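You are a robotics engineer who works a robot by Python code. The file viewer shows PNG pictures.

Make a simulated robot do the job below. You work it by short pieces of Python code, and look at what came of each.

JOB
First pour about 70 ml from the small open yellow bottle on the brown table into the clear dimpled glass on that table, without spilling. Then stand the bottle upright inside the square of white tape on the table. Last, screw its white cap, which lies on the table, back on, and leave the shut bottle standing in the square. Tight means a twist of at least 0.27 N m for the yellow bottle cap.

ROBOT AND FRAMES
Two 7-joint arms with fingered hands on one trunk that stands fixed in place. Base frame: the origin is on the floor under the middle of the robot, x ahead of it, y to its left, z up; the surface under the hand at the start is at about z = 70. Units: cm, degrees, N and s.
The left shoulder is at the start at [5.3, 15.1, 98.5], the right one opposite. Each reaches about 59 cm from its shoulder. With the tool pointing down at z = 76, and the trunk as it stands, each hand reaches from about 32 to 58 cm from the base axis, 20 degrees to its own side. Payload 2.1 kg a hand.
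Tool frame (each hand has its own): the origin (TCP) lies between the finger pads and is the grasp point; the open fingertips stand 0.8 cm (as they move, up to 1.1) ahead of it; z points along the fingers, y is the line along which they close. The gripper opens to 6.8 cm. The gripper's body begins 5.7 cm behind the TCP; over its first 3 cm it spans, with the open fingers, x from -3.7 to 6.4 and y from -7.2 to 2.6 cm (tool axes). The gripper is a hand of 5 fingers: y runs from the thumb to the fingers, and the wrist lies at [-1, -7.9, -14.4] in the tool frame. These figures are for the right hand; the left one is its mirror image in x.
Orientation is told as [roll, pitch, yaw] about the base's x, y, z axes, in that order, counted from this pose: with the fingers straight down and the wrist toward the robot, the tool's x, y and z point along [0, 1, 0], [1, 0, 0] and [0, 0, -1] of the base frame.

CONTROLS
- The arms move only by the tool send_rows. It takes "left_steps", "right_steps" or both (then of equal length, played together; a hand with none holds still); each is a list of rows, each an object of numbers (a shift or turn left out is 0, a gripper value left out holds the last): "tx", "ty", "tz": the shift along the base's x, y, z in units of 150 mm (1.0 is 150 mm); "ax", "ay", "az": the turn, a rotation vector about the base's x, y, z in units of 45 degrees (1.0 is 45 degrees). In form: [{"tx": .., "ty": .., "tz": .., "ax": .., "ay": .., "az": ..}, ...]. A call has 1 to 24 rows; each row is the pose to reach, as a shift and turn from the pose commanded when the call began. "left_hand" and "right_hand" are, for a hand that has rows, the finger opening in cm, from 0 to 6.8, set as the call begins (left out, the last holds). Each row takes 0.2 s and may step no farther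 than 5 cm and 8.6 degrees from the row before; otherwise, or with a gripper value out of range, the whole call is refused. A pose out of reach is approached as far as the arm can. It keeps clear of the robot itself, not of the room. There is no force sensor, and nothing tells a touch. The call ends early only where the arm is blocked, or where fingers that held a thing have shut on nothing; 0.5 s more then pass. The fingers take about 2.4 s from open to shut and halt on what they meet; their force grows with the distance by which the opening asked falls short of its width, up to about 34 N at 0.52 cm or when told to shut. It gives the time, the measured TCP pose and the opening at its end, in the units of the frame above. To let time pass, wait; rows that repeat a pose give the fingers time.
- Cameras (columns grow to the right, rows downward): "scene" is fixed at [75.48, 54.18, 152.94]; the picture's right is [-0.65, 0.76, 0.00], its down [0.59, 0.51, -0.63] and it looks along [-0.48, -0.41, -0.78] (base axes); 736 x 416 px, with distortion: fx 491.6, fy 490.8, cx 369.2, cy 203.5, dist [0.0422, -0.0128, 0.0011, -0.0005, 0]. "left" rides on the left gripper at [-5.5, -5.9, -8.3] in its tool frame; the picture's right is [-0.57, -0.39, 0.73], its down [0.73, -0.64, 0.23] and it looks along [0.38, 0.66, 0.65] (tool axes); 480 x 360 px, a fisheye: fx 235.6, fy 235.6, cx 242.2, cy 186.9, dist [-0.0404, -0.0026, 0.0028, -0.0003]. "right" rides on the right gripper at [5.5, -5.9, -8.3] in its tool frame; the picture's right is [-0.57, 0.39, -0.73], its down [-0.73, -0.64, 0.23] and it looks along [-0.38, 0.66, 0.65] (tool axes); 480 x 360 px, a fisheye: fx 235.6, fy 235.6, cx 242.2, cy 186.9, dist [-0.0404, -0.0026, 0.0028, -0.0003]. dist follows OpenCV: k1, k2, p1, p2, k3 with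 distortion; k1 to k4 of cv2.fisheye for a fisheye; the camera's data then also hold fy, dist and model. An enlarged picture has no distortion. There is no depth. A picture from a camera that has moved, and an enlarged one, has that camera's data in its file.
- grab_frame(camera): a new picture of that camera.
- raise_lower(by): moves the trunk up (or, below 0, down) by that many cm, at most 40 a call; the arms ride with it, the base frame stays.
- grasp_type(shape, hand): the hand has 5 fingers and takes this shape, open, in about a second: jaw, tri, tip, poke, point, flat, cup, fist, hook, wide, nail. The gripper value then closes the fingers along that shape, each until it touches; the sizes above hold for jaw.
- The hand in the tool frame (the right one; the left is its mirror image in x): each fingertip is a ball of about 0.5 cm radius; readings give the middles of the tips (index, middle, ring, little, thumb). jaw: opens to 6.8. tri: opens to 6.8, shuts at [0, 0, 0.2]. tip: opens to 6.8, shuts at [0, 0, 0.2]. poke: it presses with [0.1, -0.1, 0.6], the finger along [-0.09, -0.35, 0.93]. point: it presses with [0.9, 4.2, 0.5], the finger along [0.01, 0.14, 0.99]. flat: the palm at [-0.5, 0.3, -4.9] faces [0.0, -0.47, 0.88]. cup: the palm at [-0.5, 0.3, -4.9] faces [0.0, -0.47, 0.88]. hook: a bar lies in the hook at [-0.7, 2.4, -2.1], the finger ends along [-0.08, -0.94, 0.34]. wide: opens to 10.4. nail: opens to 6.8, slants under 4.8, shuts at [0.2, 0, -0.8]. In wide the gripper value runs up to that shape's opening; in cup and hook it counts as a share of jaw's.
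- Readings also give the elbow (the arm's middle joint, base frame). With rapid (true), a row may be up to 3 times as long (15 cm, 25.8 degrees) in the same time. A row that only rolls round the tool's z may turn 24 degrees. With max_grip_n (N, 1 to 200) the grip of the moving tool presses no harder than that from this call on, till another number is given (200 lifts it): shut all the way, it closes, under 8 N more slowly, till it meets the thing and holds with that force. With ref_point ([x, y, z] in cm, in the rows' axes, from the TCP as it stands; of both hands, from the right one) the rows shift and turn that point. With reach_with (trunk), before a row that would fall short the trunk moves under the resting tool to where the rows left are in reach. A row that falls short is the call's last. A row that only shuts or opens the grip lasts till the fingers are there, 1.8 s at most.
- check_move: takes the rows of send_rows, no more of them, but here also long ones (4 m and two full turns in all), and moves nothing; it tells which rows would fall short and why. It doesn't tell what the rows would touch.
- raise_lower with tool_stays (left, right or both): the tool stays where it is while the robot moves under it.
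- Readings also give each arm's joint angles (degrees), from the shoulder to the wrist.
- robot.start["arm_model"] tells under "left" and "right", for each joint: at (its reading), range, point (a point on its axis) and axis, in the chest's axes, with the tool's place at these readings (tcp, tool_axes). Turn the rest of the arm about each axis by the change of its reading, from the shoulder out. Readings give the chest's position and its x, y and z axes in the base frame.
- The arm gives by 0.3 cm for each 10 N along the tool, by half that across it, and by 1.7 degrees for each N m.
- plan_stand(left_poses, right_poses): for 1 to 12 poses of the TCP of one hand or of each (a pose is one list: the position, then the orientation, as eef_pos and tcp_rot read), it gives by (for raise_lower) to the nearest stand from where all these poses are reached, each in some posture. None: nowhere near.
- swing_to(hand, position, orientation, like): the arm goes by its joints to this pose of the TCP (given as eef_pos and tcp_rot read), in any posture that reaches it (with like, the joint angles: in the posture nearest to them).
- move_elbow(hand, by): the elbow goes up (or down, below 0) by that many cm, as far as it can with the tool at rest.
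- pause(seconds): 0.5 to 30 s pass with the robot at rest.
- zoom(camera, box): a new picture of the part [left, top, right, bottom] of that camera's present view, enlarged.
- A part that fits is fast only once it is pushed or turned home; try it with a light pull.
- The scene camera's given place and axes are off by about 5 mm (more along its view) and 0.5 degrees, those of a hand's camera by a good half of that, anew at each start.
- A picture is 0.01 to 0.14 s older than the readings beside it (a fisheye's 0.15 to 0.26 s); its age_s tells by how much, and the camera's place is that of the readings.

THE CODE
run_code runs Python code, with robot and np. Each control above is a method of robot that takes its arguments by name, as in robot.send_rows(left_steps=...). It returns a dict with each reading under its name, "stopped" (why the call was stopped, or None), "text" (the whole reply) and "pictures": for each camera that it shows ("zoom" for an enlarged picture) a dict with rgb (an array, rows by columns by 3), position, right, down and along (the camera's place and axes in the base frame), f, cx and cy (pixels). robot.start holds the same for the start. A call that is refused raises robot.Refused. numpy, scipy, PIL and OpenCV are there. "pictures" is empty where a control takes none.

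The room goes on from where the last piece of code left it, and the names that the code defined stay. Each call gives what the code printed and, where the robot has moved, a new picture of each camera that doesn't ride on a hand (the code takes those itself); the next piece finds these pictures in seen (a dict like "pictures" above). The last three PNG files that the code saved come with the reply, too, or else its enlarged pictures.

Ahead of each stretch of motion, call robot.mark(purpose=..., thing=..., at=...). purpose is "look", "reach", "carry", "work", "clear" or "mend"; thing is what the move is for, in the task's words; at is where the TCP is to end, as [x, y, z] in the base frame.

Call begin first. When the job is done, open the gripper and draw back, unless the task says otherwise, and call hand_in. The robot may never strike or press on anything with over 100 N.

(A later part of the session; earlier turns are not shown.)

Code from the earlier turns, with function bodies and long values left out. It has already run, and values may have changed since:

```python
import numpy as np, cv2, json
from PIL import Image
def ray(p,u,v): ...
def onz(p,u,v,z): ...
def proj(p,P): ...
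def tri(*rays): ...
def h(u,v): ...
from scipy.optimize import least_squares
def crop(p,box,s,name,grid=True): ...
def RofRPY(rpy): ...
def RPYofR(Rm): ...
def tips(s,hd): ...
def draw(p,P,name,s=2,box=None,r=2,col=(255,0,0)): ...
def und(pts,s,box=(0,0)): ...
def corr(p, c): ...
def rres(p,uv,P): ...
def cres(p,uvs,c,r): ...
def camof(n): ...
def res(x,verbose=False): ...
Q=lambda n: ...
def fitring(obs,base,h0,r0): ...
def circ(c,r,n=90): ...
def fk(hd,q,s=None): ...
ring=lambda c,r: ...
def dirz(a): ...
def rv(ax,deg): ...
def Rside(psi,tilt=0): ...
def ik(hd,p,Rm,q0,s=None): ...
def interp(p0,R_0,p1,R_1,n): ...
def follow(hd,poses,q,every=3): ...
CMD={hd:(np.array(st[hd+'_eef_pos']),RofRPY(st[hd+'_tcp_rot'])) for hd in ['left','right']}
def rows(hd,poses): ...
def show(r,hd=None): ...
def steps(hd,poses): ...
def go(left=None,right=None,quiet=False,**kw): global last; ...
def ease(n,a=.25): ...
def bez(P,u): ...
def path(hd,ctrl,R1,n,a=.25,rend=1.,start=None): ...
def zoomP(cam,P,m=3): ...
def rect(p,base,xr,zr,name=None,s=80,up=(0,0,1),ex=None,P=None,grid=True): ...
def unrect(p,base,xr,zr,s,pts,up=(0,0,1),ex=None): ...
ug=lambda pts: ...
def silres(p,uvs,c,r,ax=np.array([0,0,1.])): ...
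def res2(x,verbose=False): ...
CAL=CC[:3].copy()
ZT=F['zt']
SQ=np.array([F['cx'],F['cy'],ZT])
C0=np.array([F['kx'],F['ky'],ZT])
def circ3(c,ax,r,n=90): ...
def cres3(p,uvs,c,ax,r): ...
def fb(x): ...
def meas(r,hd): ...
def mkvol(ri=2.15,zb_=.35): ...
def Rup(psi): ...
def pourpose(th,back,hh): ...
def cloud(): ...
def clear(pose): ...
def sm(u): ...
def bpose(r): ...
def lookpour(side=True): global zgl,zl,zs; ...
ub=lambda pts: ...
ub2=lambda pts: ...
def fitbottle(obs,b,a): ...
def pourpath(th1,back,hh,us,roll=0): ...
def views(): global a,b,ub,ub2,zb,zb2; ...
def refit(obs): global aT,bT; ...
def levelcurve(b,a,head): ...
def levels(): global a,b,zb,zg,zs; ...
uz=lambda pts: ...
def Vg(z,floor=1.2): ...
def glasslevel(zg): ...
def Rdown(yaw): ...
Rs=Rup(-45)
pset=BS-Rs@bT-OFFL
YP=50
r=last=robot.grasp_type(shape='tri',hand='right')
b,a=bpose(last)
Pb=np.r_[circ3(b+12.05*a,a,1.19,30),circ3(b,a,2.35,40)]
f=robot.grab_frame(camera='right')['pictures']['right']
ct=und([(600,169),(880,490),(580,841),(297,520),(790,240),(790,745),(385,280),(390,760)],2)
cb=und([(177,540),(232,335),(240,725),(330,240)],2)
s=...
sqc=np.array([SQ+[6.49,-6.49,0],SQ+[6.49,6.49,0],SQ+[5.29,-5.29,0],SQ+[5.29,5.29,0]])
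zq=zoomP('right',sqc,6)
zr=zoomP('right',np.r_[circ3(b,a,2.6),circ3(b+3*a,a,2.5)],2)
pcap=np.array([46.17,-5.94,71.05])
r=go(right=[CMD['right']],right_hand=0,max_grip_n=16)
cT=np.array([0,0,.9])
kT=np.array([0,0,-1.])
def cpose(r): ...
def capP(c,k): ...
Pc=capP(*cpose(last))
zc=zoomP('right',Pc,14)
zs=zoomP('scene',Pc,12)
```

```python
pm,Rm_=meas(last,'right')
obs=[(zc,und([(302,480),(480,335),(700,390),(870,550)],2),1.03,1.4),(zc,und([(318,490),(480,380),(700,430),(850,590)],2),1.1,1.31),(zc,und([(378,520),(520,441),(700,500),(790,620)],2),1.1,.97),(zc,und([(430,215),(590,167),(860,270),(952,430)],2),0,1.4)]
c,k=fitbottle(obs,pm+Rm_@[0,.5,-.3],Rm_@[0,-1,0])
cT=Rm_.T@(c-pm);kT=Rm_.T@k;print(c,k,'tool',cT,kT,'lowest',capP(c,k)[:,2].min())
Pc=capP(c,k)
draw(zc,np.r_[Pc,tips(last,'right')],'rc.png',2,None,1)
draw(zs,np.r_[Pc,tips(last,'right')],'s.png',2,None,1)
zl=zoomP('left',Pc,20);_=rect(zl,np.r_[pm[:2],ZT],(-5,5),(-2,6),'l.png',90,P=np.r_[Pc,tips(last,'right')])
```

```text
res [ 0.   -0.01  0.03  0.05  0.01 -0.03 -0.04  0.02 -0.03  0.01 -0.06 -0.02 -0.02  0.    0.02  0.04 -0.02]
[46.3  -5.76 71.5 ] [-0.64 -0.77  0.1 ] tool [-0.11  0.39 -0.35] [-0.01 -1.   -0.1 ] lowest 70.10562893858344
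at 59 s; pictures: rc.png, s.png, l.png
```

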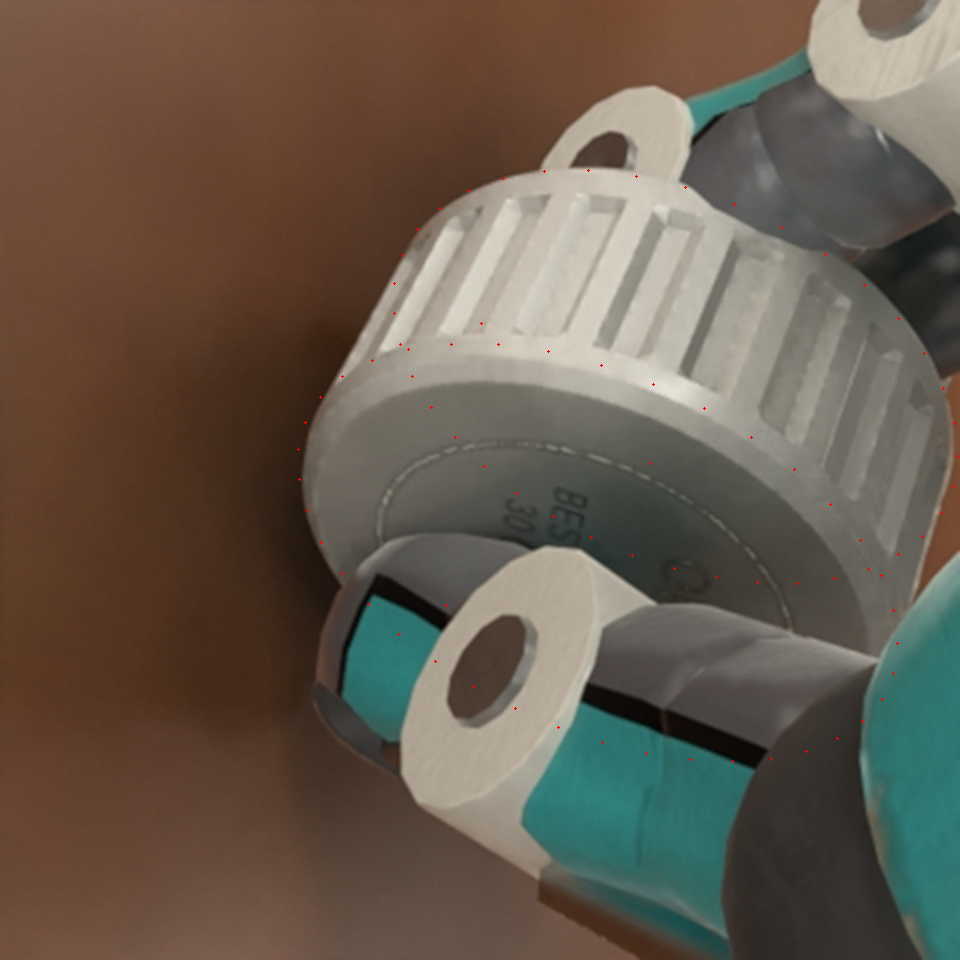

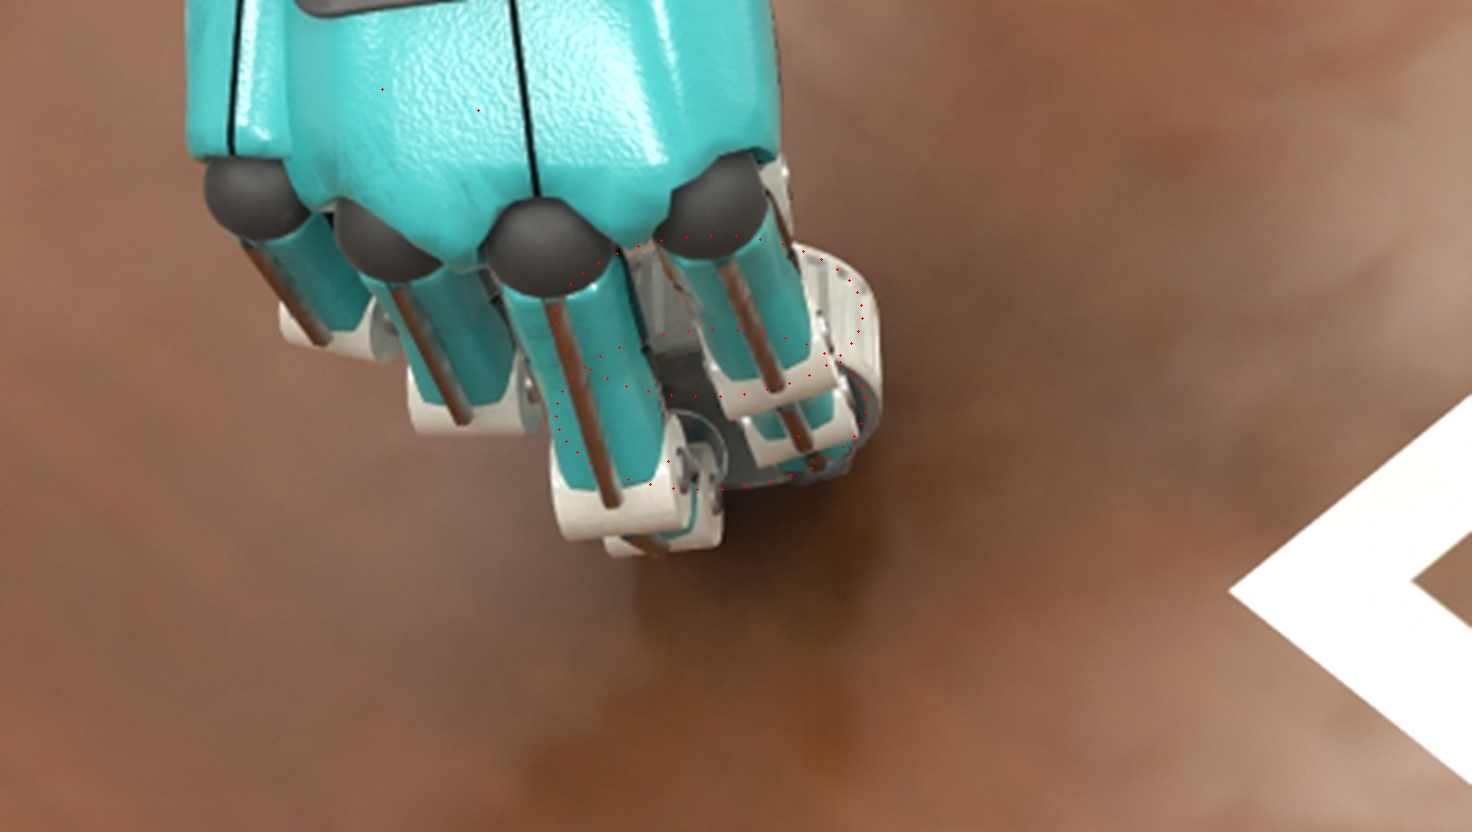

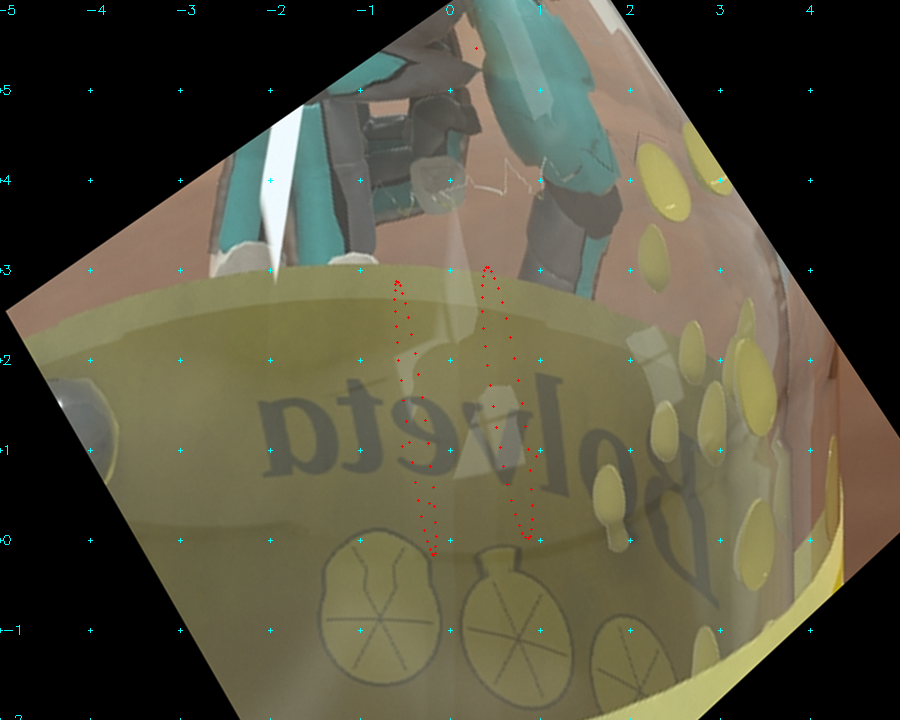

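```python
p0,R_0=CMD['right'];yv=R_0[:,1]
sy=[0,0,.05,.3,.6,.9,1.25,1.7,2.4,3.0,3.3];sz=[0,0,0,.15,.5,.9,1.2,1.35,1.35,1.35,1.35]
ps=[(p0+yv*s_+[0,0,z_],R_0) for s_,z_ in zip(sy,sz)]
ck=robot.check_move(right_steps=rows('right',ps))['text'];print(ck)
if ck.startswith('every'):
    robot.mark(purpose='mend',thing='white cap: lay it flat again',at=[float(v) for v in ps[-1][0]])
    r=go(right=ps,right_hand=4.4)
    Cg=np.r_[(p0+yv*1.65)[:2],ZT]
    Pc=capP(Cg,np.array([0,0,1.]))
    zc=zoomP('right',np.r_[Pc,tips(last,'right')[[0,1,4]]],14);draw(zc,np.r_[Pc,tips(last,'right')],'rc.png',2,None,1)
    zs=zoomP('scene',Pc,12);draw(zs,np.r_[Pc,tips(last,'right')],'s.png',2,None,1)
```

```text
every row is in reach
right fingertips at the last pose, as now bent (base frame): [[47.9, -2.9, 72.1], [48.9, -3.6, 72.1], [49.0, -4.9, 76.4], [49.5, -5.4, 76.8], [47.4, -4.3, 72.2]]
t 62.2 stopped None chest [3.88, 0.04, 98.7]
right [48.13, -3.48, 72.44] err [-0.16 -0.07  0.04] rerr [ 0.13  0.15 -0.1 ] w 4.45 
 q [69.5, 14.5, -59.4, 51.6, 69.4, -53.9, -25.1] elbow [24.92, -18.23, 89.15] 
 tips [[0.68, 2.65, 0.27], [-0.64, 2.62, 0.32], [-1.6, -0.52, -3.67], [-2.34, -0.56, -4.09], [-0.05, -2.81, 0.13]]
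 chest axes: [[0.9879, -0.0001, -0.1552], [0.0, 1.0, -0.0004], [0.1552, 0.0004, 0.9879]]
at 62 s; pictures: scene, rc.png, s.png
```

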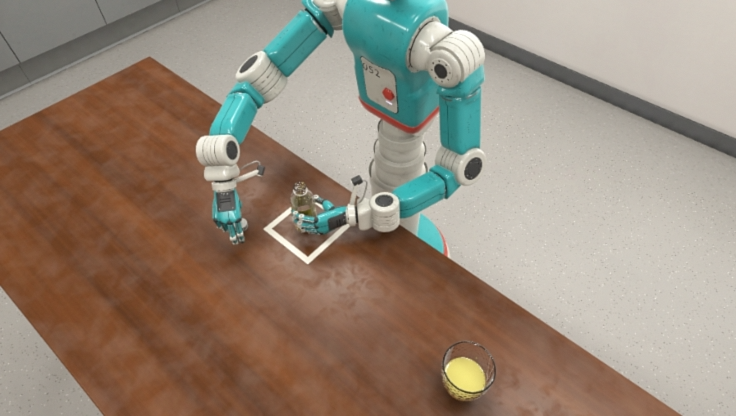

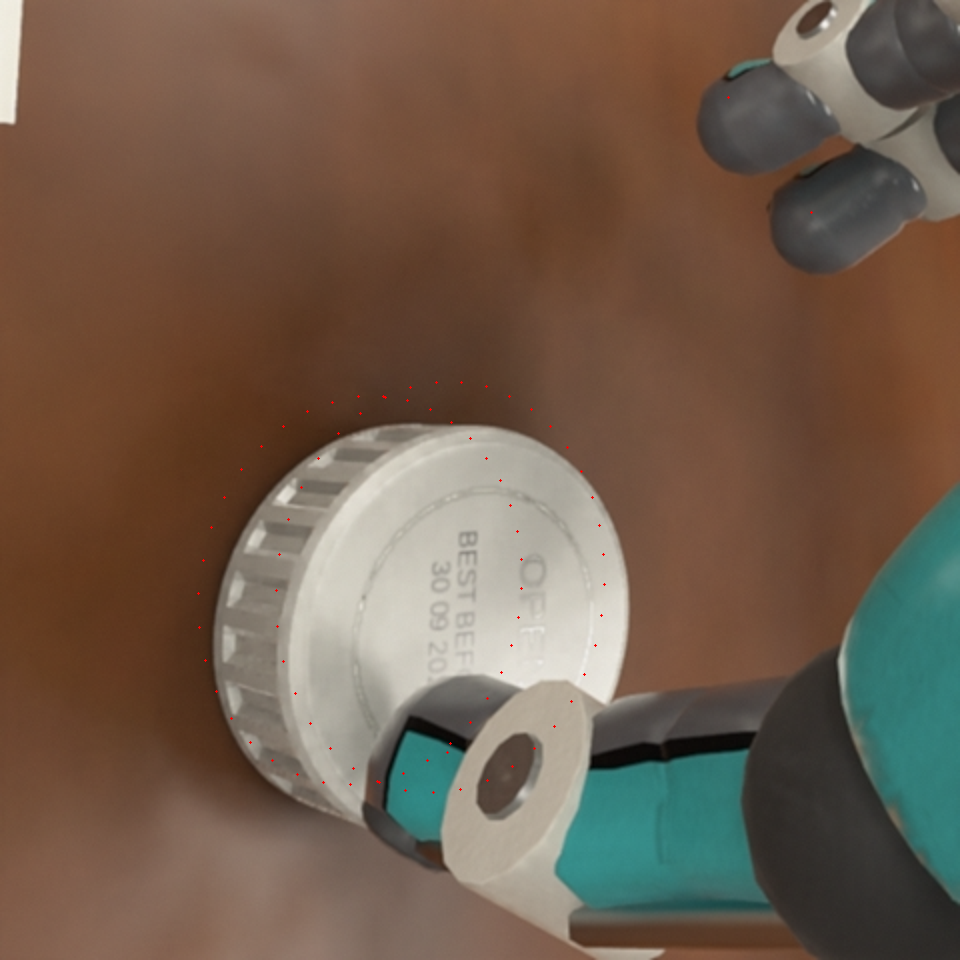

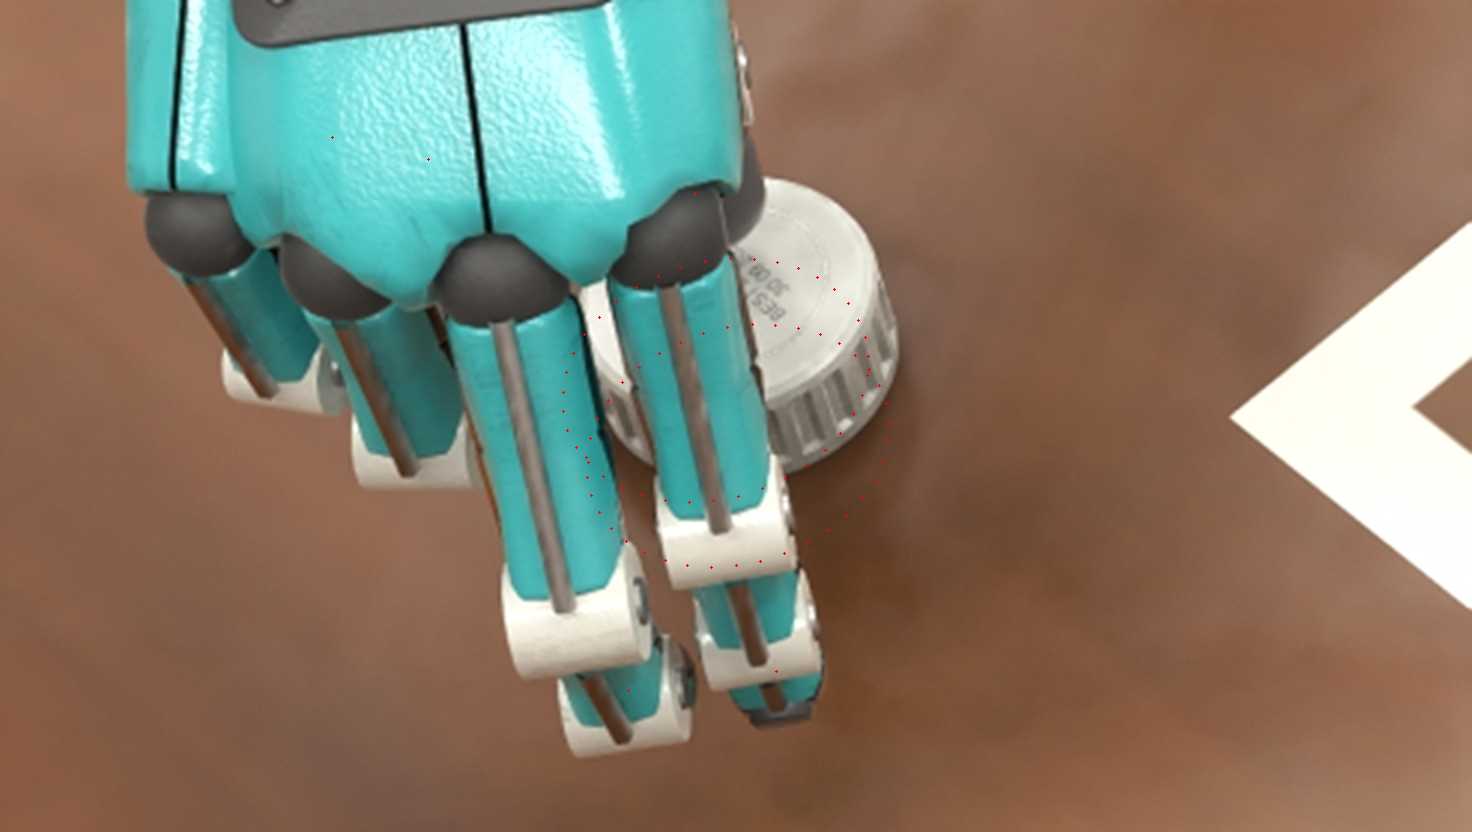

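```python
pm,Rm_=meas(last,'right')
oR=[(zc,und([(470,425),(630,595),(277,650),(340,495),(580,470),(310,775)],2),1.03,1.4),(zc,und([(485,488),(594,600),(354,660),(400,530)],2),1.1,.97),(zc,und([(214,645),(260,510),(260,770),(340,440)],2),0,1.4)]
oS=[(zs,und([(770,178),(878,285),(850,212),(780,400),(850,355),(585,330)],2),1.03,1.4),(zs,und([(899,345),(860,430),(790,472),(640,458)],2),0,1.4)]
for o in (oR,oR+oS):
    c,k=fitbottle(o,Cg,np.array([0,0,1.]));print(c,k*57.3,Rm_.T@(c-pm))
for o in (oR,oS):
    s=least_squares(lambda x:np.concatenate([cres3(p,uv,np.r_[x,ZT+z],np.array([0,0,1.]),r_) for p,uv,z,r_ in o]),Cg[:2]);print(s.x,s.fun)
zc2=zoomP('right',np.r_[Pc,tips(last,'right')[[0,1,4]]],14);draw(zc2,np.r_[capP(c,k),tips(last,'right')],'rc.png',2,None,1)
zs2=zoomP('scene',Pc,12);draw(zs2,np.r_[capP(c,k),tips(last,'right')],'s.png',2,None,1)
```

```text
res [-0.    0.   -0.02  0.03  0.02 -0.01  0.   -0.01  0.02 -0.03 -0.02  0.01 -0.   -0.01  0.  ]
[47.3  -4.92 70.37] [-4.55 -5.58 56.85] [-0.3  -1.64  2.06]
res [ 0.   -0.13 -0.01  0.01 -0.11 -0.02  0.03 -0.13  0.02 -0.02 -0.13 -0.1  -0.12 -0.14 -0.05 -0.04  0.09  0.05  0.02  0.09 -0.2   0.12  0.11  0.06
 -0.05]
[46.85 -4.97 70.88] [-0.16  2.59 57.24] [ 0.01 -1.96  1.56]
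[47.37 -4.99] [-0.01  0.09  0.1   0.01  0.07  0.1  -0.03  0.1   0.03 -0.04  0.02  0.   -0.03  0.04]
[46.52 -5.33] [-0.   -0.02 -0.01 -0.02  0.01 -0.06 -0.02 -0.    0.    0.01]
at 62 s; pictures: rc.png, s.png
```

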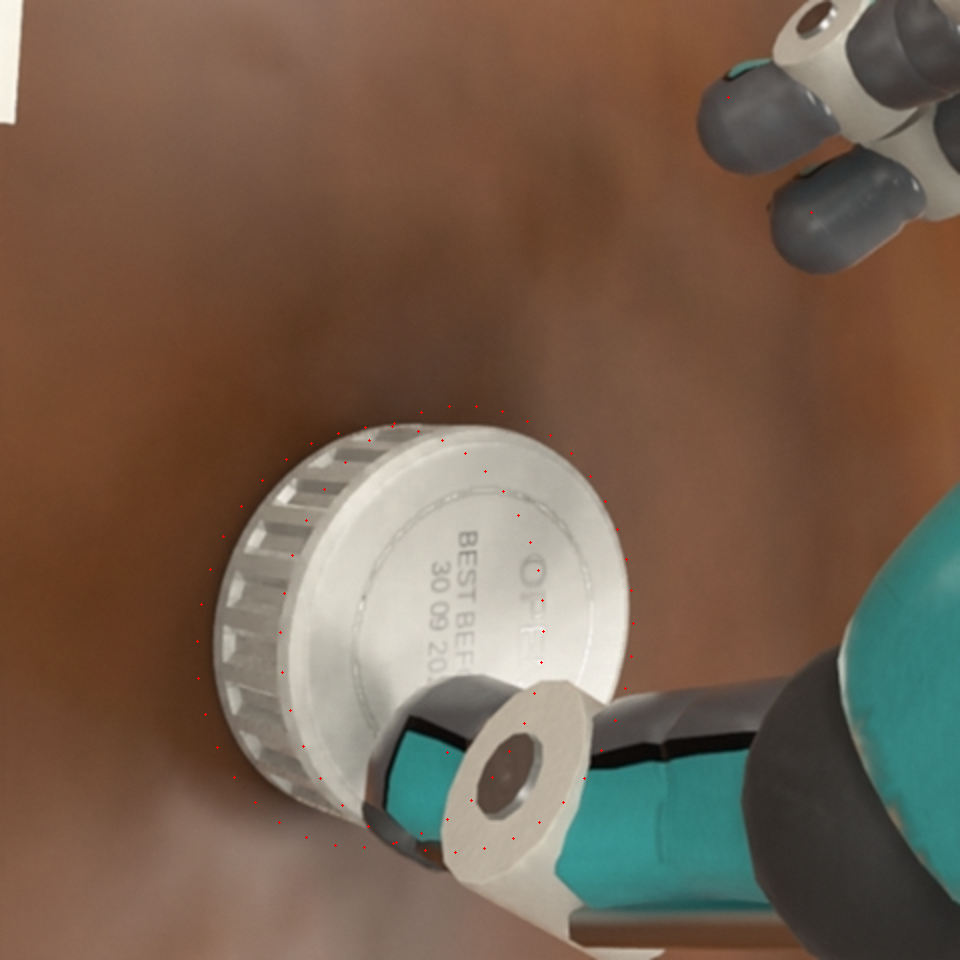

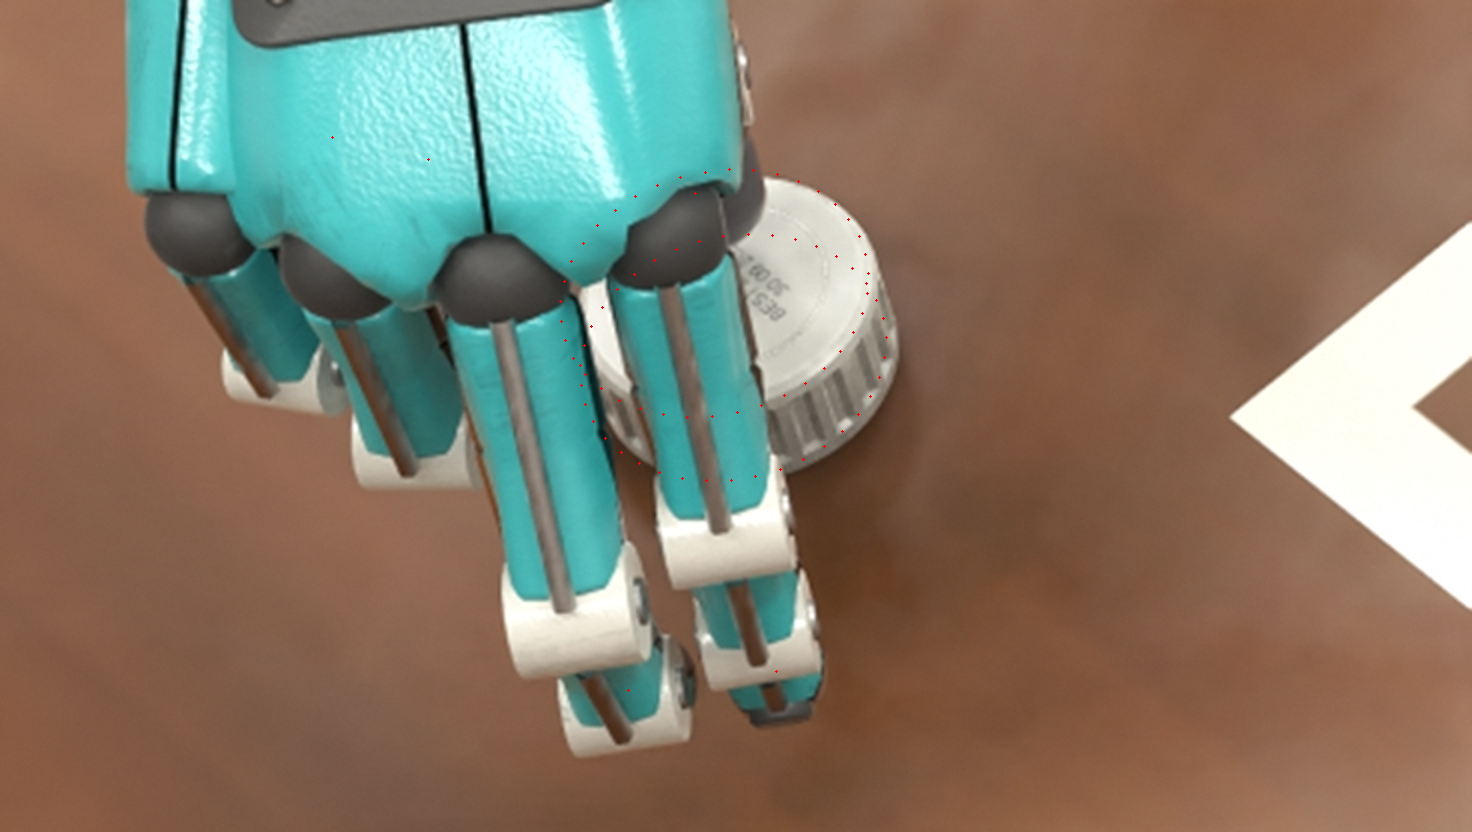

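```python
print({k:v for k,v in zc['raw'].items() if k!='rgb'},pm+Rm_@[5.5,-5.9,-8.3])
print(proj(zc,sqc)*2,proj(zc,tips(last,'right'))*2)
f=robot.grab_frame(camera='right')['pictures']['right'];print({k:v for k,v in f.items() if k!='rgb'})
C1=np.array([46.52,-5.33,ZT]);Pc=capP(C1,np.array([0,0,1.]))
draw(corr(f,CAL[2]),np.r_[Pc,sqc,tips(last,'right')],'r.png',4,[100,130,340,330],2)
draw(zc2,np.r_[Pc,sqc,tips(last,'right')],'rc.png',2,None,3)
draw(zs2,np.r_[Pc,sqc,tips(last,'right')],'s.png',2,None,3)
```

```text
{'position': array([40.28, -4.47, 80.75]), 'right': array([ 0.68, -0.07,  0.73]), 'down': array([ 0.15, -0.96, -0.23]), 'along': array([ 0.71,  0.26, -0.65]), 'f': 783.3, 'cx': 389.5, 'cy': 45.4, 'age_s': 0.252} [40.14 -4.47 80.76]
[[  -52.06   116.73]
 [   53.01 -1300.52]
 [ -240.71   -92.73]
 [ -105.48 -1308.49]] [[ 727.76   96.06]
 [ 810.65  211.39]
 [1202.34  573.92]
 [1323.74  655.23]
 [ 446.87  751.32]]
{'position': array([40.28, -4.47, 80.75]), 'right': array([ 0.68, -0.07,  0.73]), 'down': array([ 0.15, -0.96, -0.23]), 'along': array([ 0.71,  0.26, -0.65]), 'f': 235.6, 'cx': 242.2, 'cy': 186.9, 'fy': 235.6, 'dist': array([-0.04, -0.  ,  0.  , -0.  ]), 'model': 'fisheye', 'age_s': 0.252}
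at 62 s; pictures: r.png, rc.png, s.png
```

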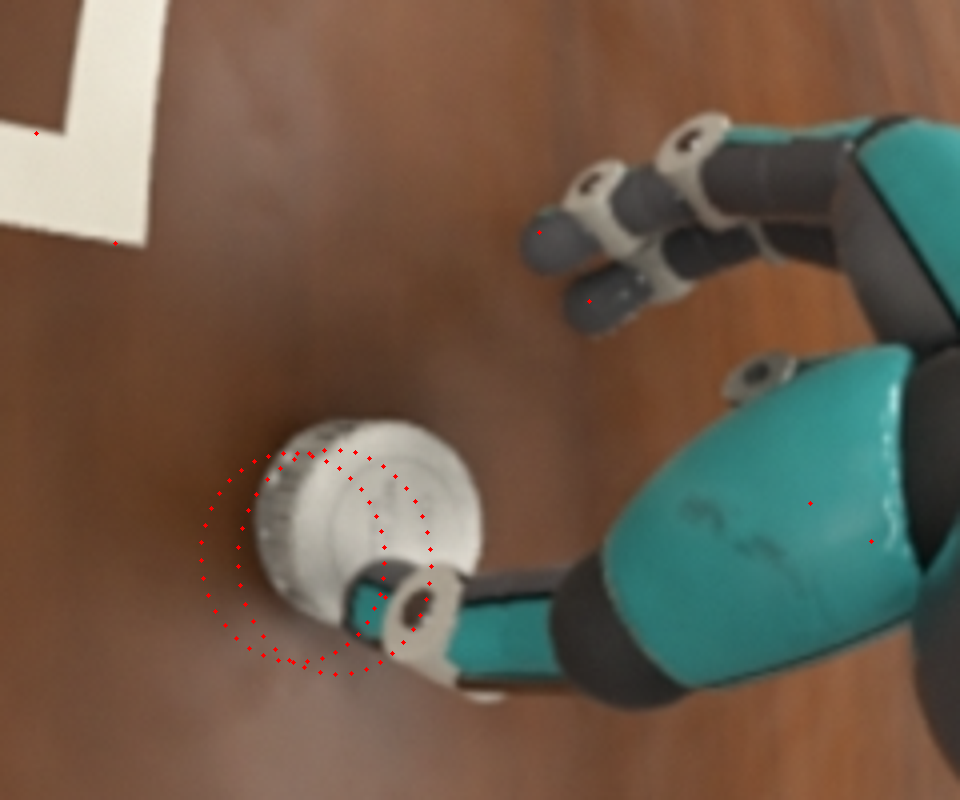

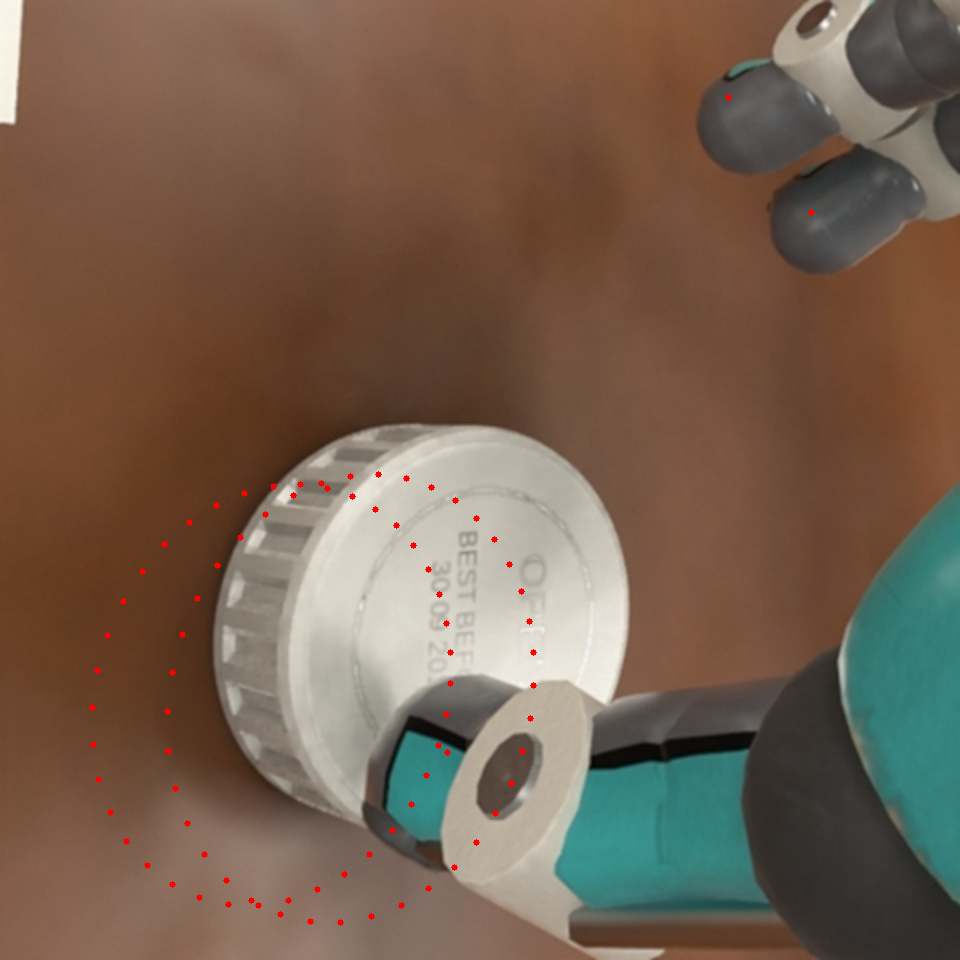

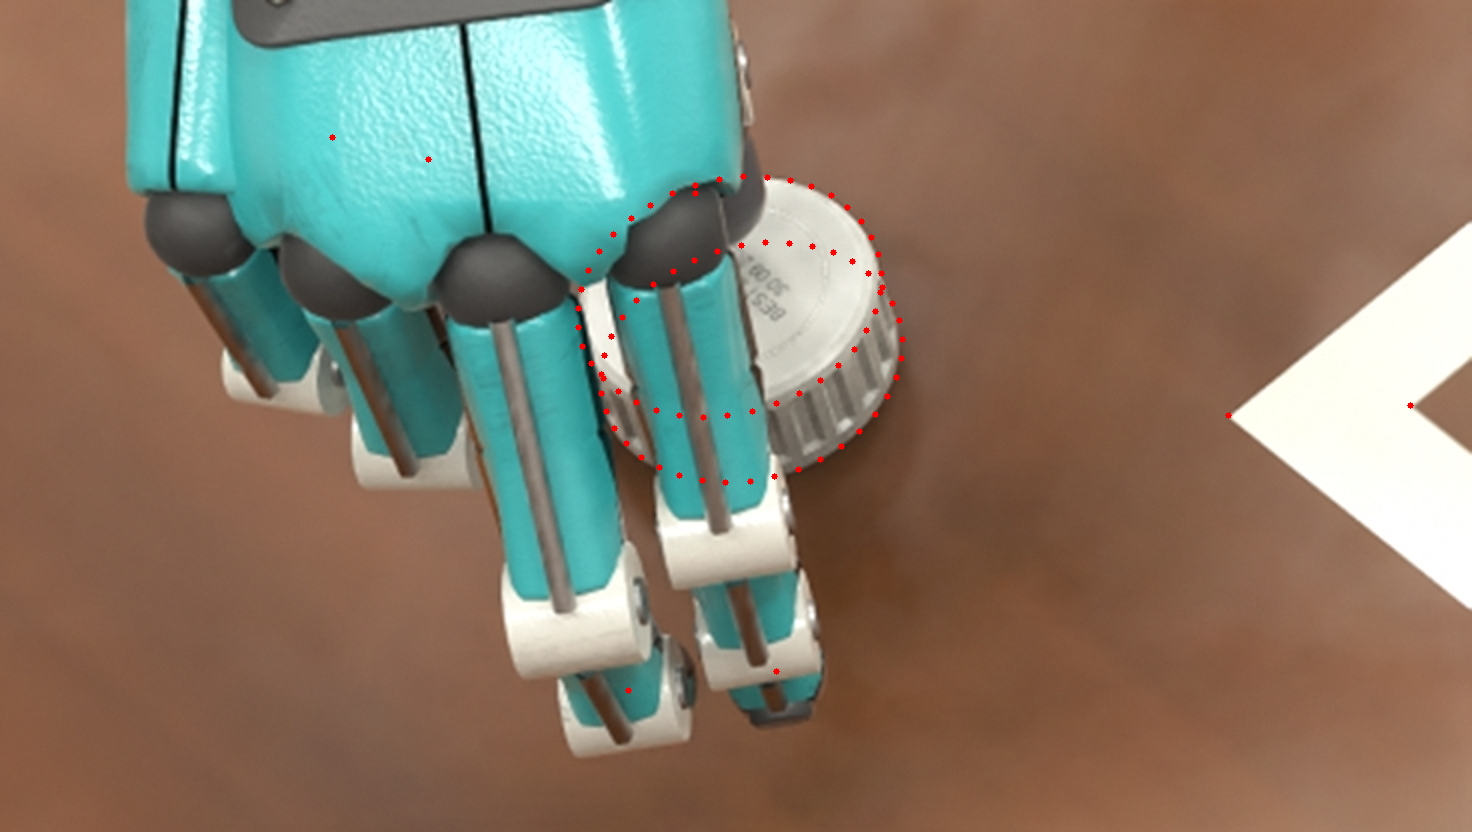

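```python
OFFR=np.array([-.22,-.09,0.])
pcap=np.r_[C1[:2],70.87]-OFFR
robot.mark(purpose='mend',thing='white cap: grip it anew, lower and more gently',at=[float(v) for v in pcap])
r=go(right=path('right',[pcap+[0,0,1.55]],Rdown(YP),4,a=.4))
Pc=capP(C1,np.array([0,0,1.]))
zc=zoomP('right',np.r_[Pc,tips(last,'right')[[0,1,4]],sqc[[0,2]]],8);draw(zc,np.r_[Pc,sqc,tips(last,'right')],'rc.png',2,None,2)
zs=zoomP('scene',Pc,12);draw(zs,np.r_[Pc,tips(last,'right')],'s.png',2,None,2)
pm,Rm_=meas(last,'right');print(zc['raw']['position'],pm+Rm_@[5.5,-5.9,-8.3])
```

```text
t 63.2 stopped None chest [3.84, 0.01, 98.7]
right [46.6, -5.31, 72.52] err [-0.14 -0.07  0.1 ] rerr [ 0.06  0.08 -0.1 ] w 4.45 
 q [66.2, 22.2, -59.2, 63.9, 68.0, -55.4, -20.4] elbow [23.62, -21.37, 88.27] 
 tips [[0.68, 2.65, 0.27], [-0.64, 2.62, 0.32], [-1.6, -0.52, -3.67], [-2.34, -0.56, -4.09], [-0.05, -2.81, 0.13]]
 chest axes: [[0.9879, 0.0, -0.1548], [0.0, 1.0, -0.0001], [0.1548, 0.0001, 0.9879]]
[38.56 -6.19 80.77] [38.6  -6.29 80.83]
at 63 s; pictures: scene, rc.png, s.png
```

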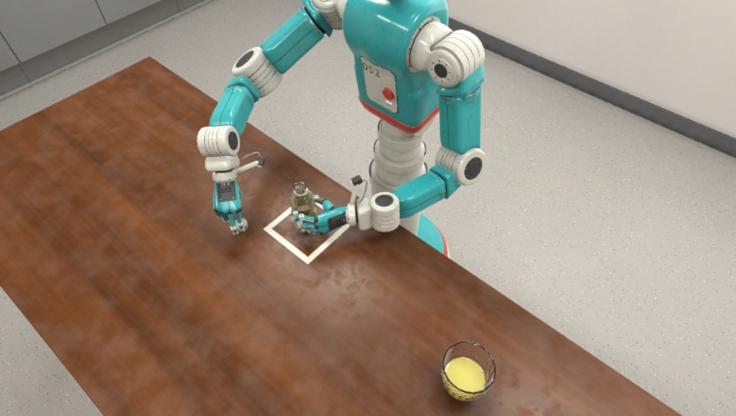

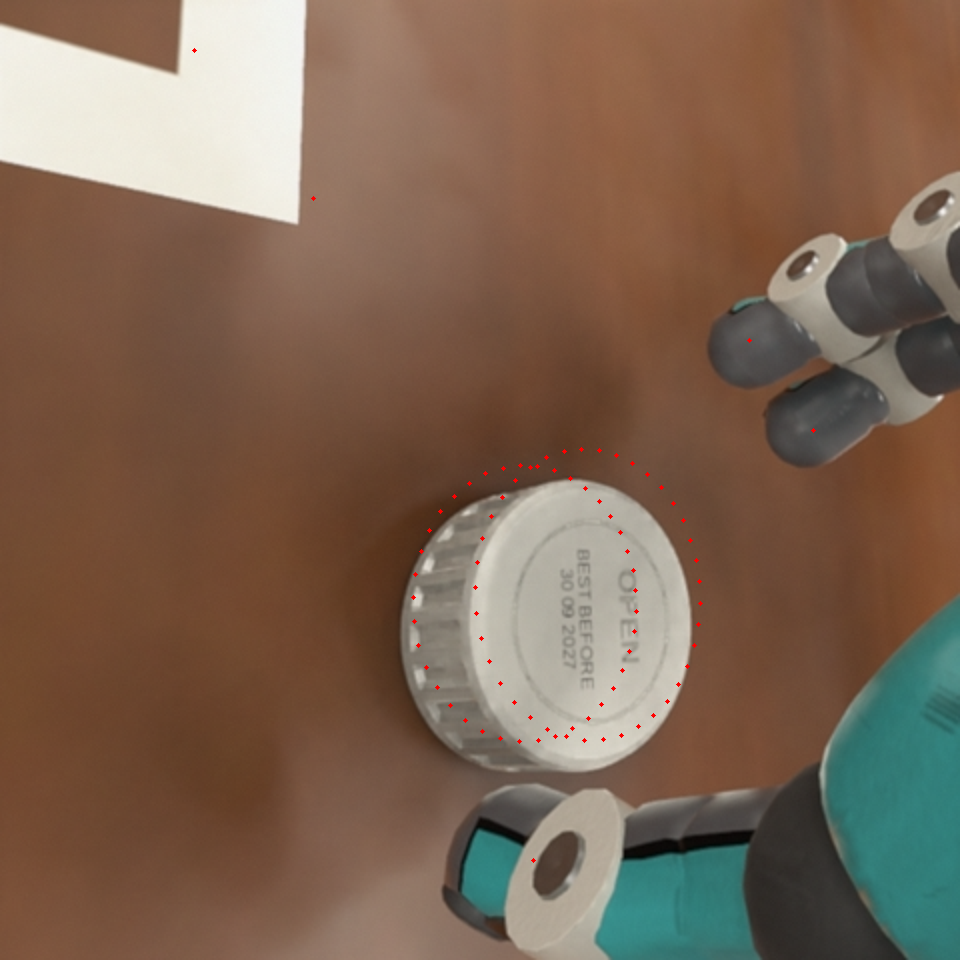

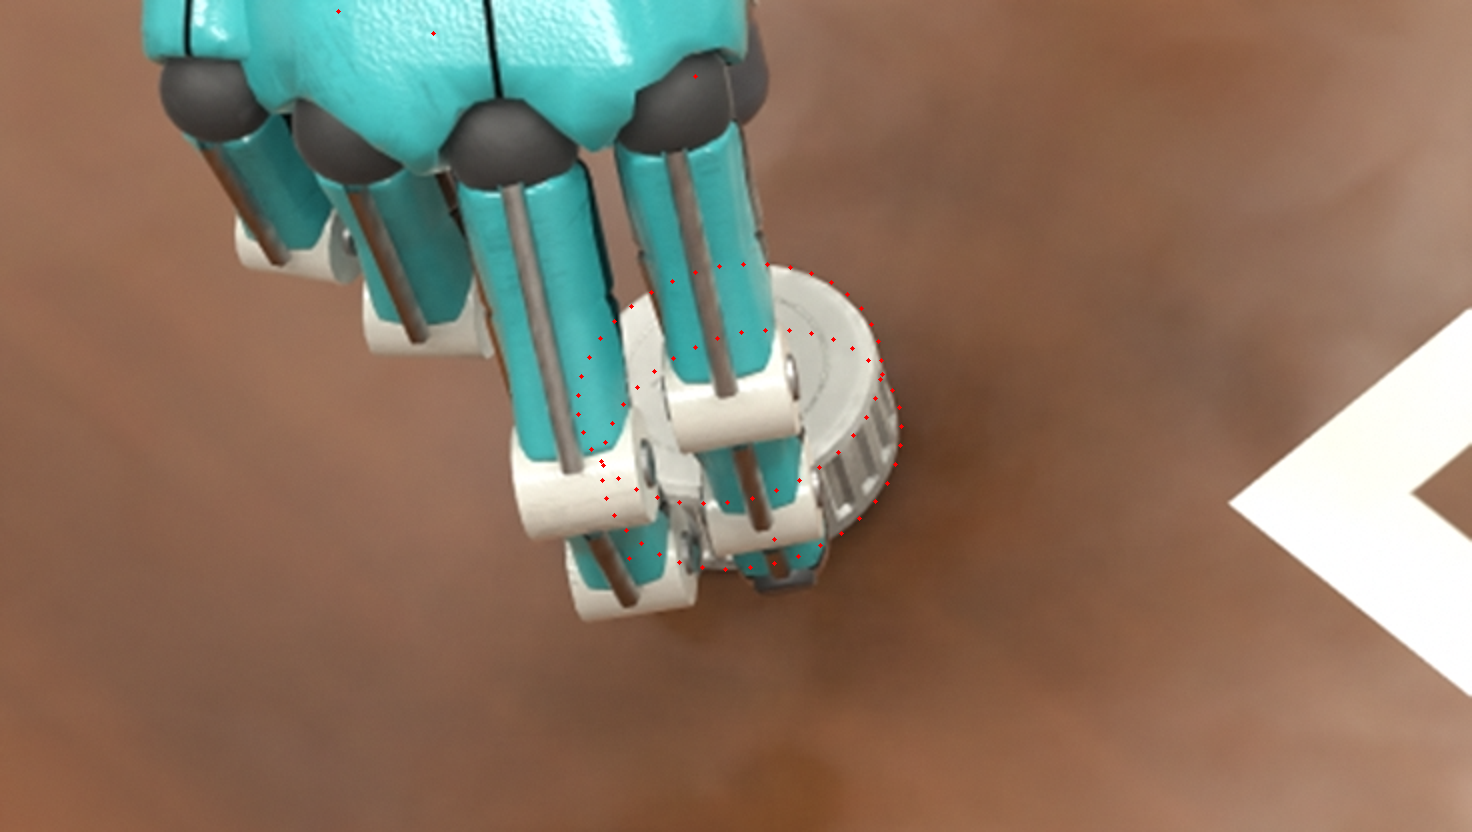

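```python
r=last=robot.pause(seconds=.5);show(r,'right')
zc=zoomP('right',np.r_[Pc,tips(last,'right')[[0,1,4]],sqc[[0,2]]],8);draw(zc,np.r_[Pc,sqc,tips(last,'right')],'rc.png',2,None,2)
zs=zoomP('scene',Pc,12);draw(zs,np.r_[Pc,tips(last,'right')],'s.png',2,None,2)
pm,Rm_=meas(last,'right');print(zc['raw']['position'],pm+Rm_@[5.5,-5.9,-8.3])
```

```text
t 63.7 stopped None chest [3.84, 0.02, 98.7]
right [46.61, -5.32, 72.53] err [-0.13 -0.08  0.11] rerr [ 0.06  0.08 -0.1 ] w 4.45 
 q [66.3, 22.1, -59.1, 63.8, 68.1, -55.4, -20.4] elbow [23.62, -21.37, 88.27] 
 tips [[0.68, 2.65, 0.27], [-0.64, 2.62, 0.32], [-1.6, -0.52, -3.67], [-2.34, -0.56, -4.09], [-0.05, -2.81, 0.13]]
 chest axes: [[0.9879, -0.0001, -0.1548], [0.0, 1.0, -0.0002], [0.1548, 0.0001, 0.9879]]
[38.58 -6.19 80.77] [38.61 -6.3  80.84]
at 64 s; pictures: scene, rc.png, s.png
```

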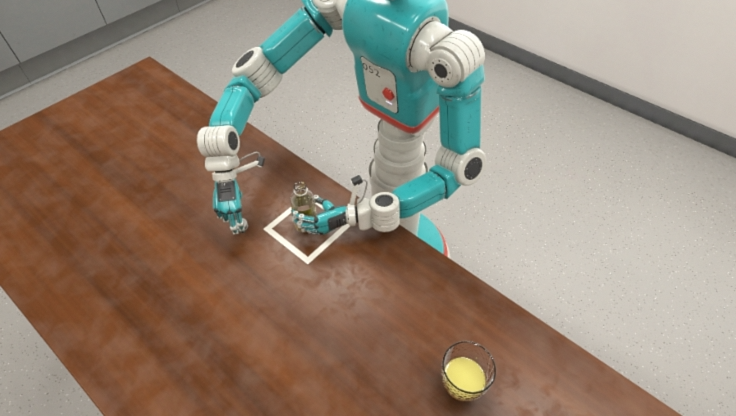

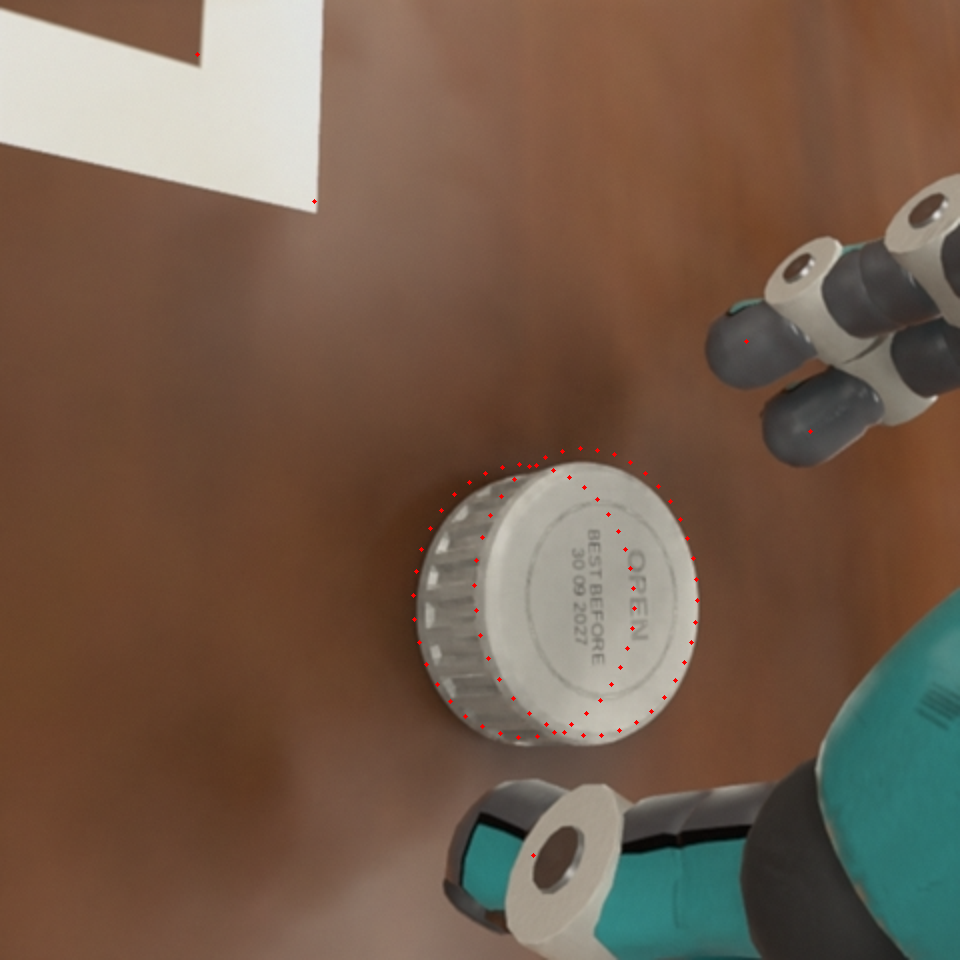

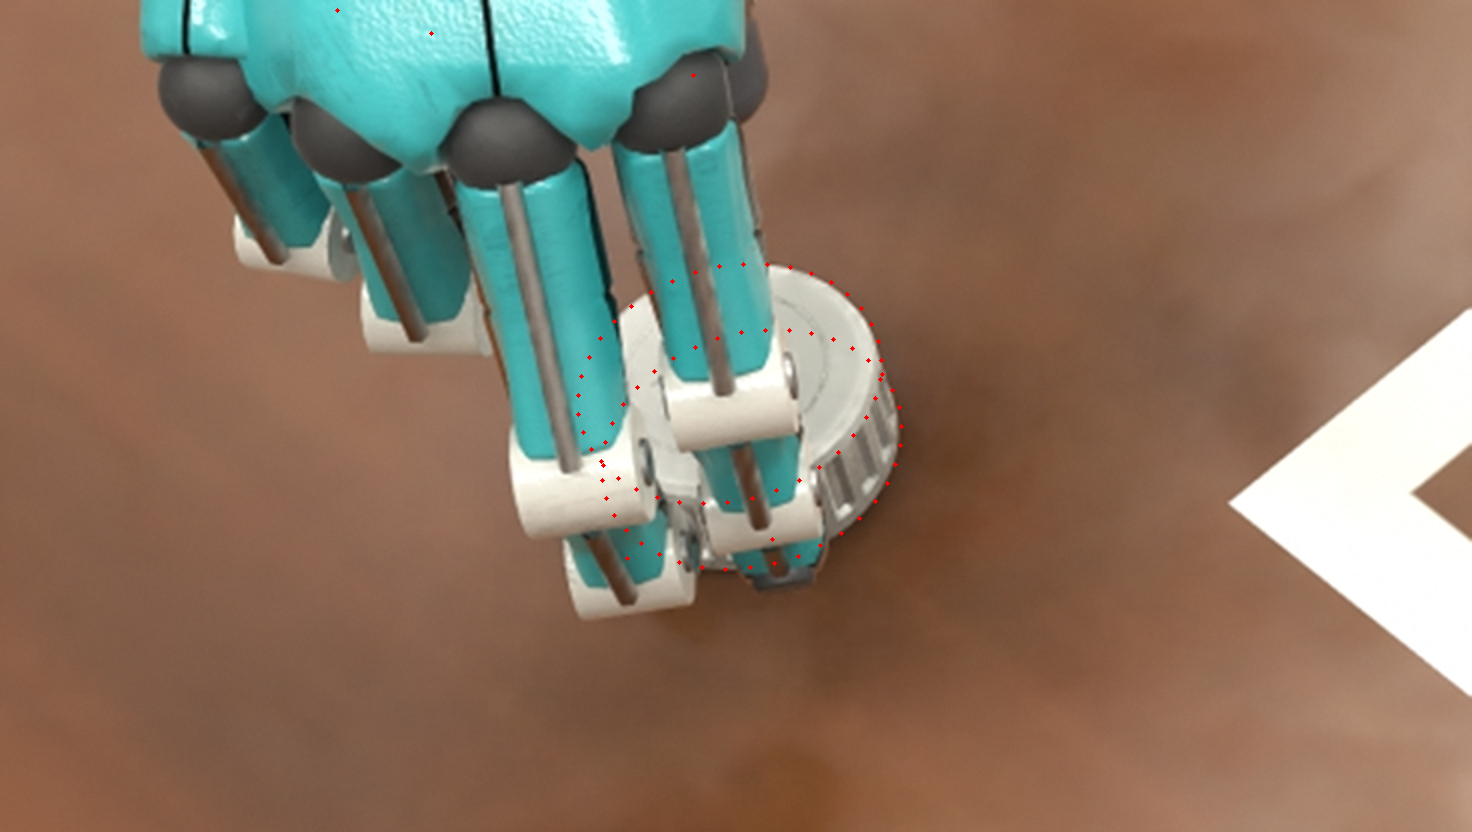

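```python
pcap=pcap+[-.03,-.04,0]
robot.mark(purpose='reach',thing='white cap',at=[float(v) for v in pcap])
r=go(right=path('right',[pcap],Rdown(YP),3,a=.4),right_hand=3.8)
r=go(right=[CMD['right']],right_hand=0,max_grip_n=5)
def lookcap(Pc,m=10):
    global zc,zs
    zc=zoomP('right',np.r_[Pc,tips(last,'right')[[0,1,4]]],m);draw(zc,np.r_[Pc,tips(last,'right')],'rc.png',2,None,2)
    zs=zoomP('scene',Pc,12);draw(zs,np.r_[Pc,tips(last,'right')],'s.png',2,None,2)
lookcap(Pc)
```

```text
t 64.8 stopped None chest [3.84, 0.02, 98.7]
right [46.57, -5.36, 70.88] err [-0.14 -0.08  0.01] rerr [ 0.06  0.08 -0.1 ] w 3.71 
 q [64.6, 21.0, -59.2, 60.7, 68.2, -53.0, -23.0] elbow [23.78, -20.74, 87.78] 
 tips [[0.56, 2.39, 0.31], [-0.55, 2.36, 0.22], [-1.57, -0.57, -3.64], [-2.36, -0.62, -4.03], [-0.08, -2.51, 0.13]]
 chest axes: [[0.9879, 0.0, -0.1549], [0.0, 1.0, -0.0002], [0.1549, 0.0002, 0.9879]]
t 66.1 stopped None chest [3.84, 0.02, 98.7]
right [46.58, -5.36, 70.9] err [-0.13 -0.08  0.03] rerr [ 0.06  0.08 -0.1 ] w 2.23 
 q [64.7, 21.0, -59.2, 60.8, 68.2, -53.1, -23.0] elbow [23.78, -20.74, 87.78] 
 tips [[0.63, 1.5, 0.38], [-0.6, 1.6, 0.26], [-1.64, -0.39, -3.92], [-2.33, -0.66, -4.3], [0.0, -1.74, 0.21]]
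 chest axes: [[0.9879, 0.0, -0.1548], [0.0, 1.0, -0.0002], [0.1548, 0.0002, 0.9879]]
at 66 s; pictures: scene, rc.png, s.png
```

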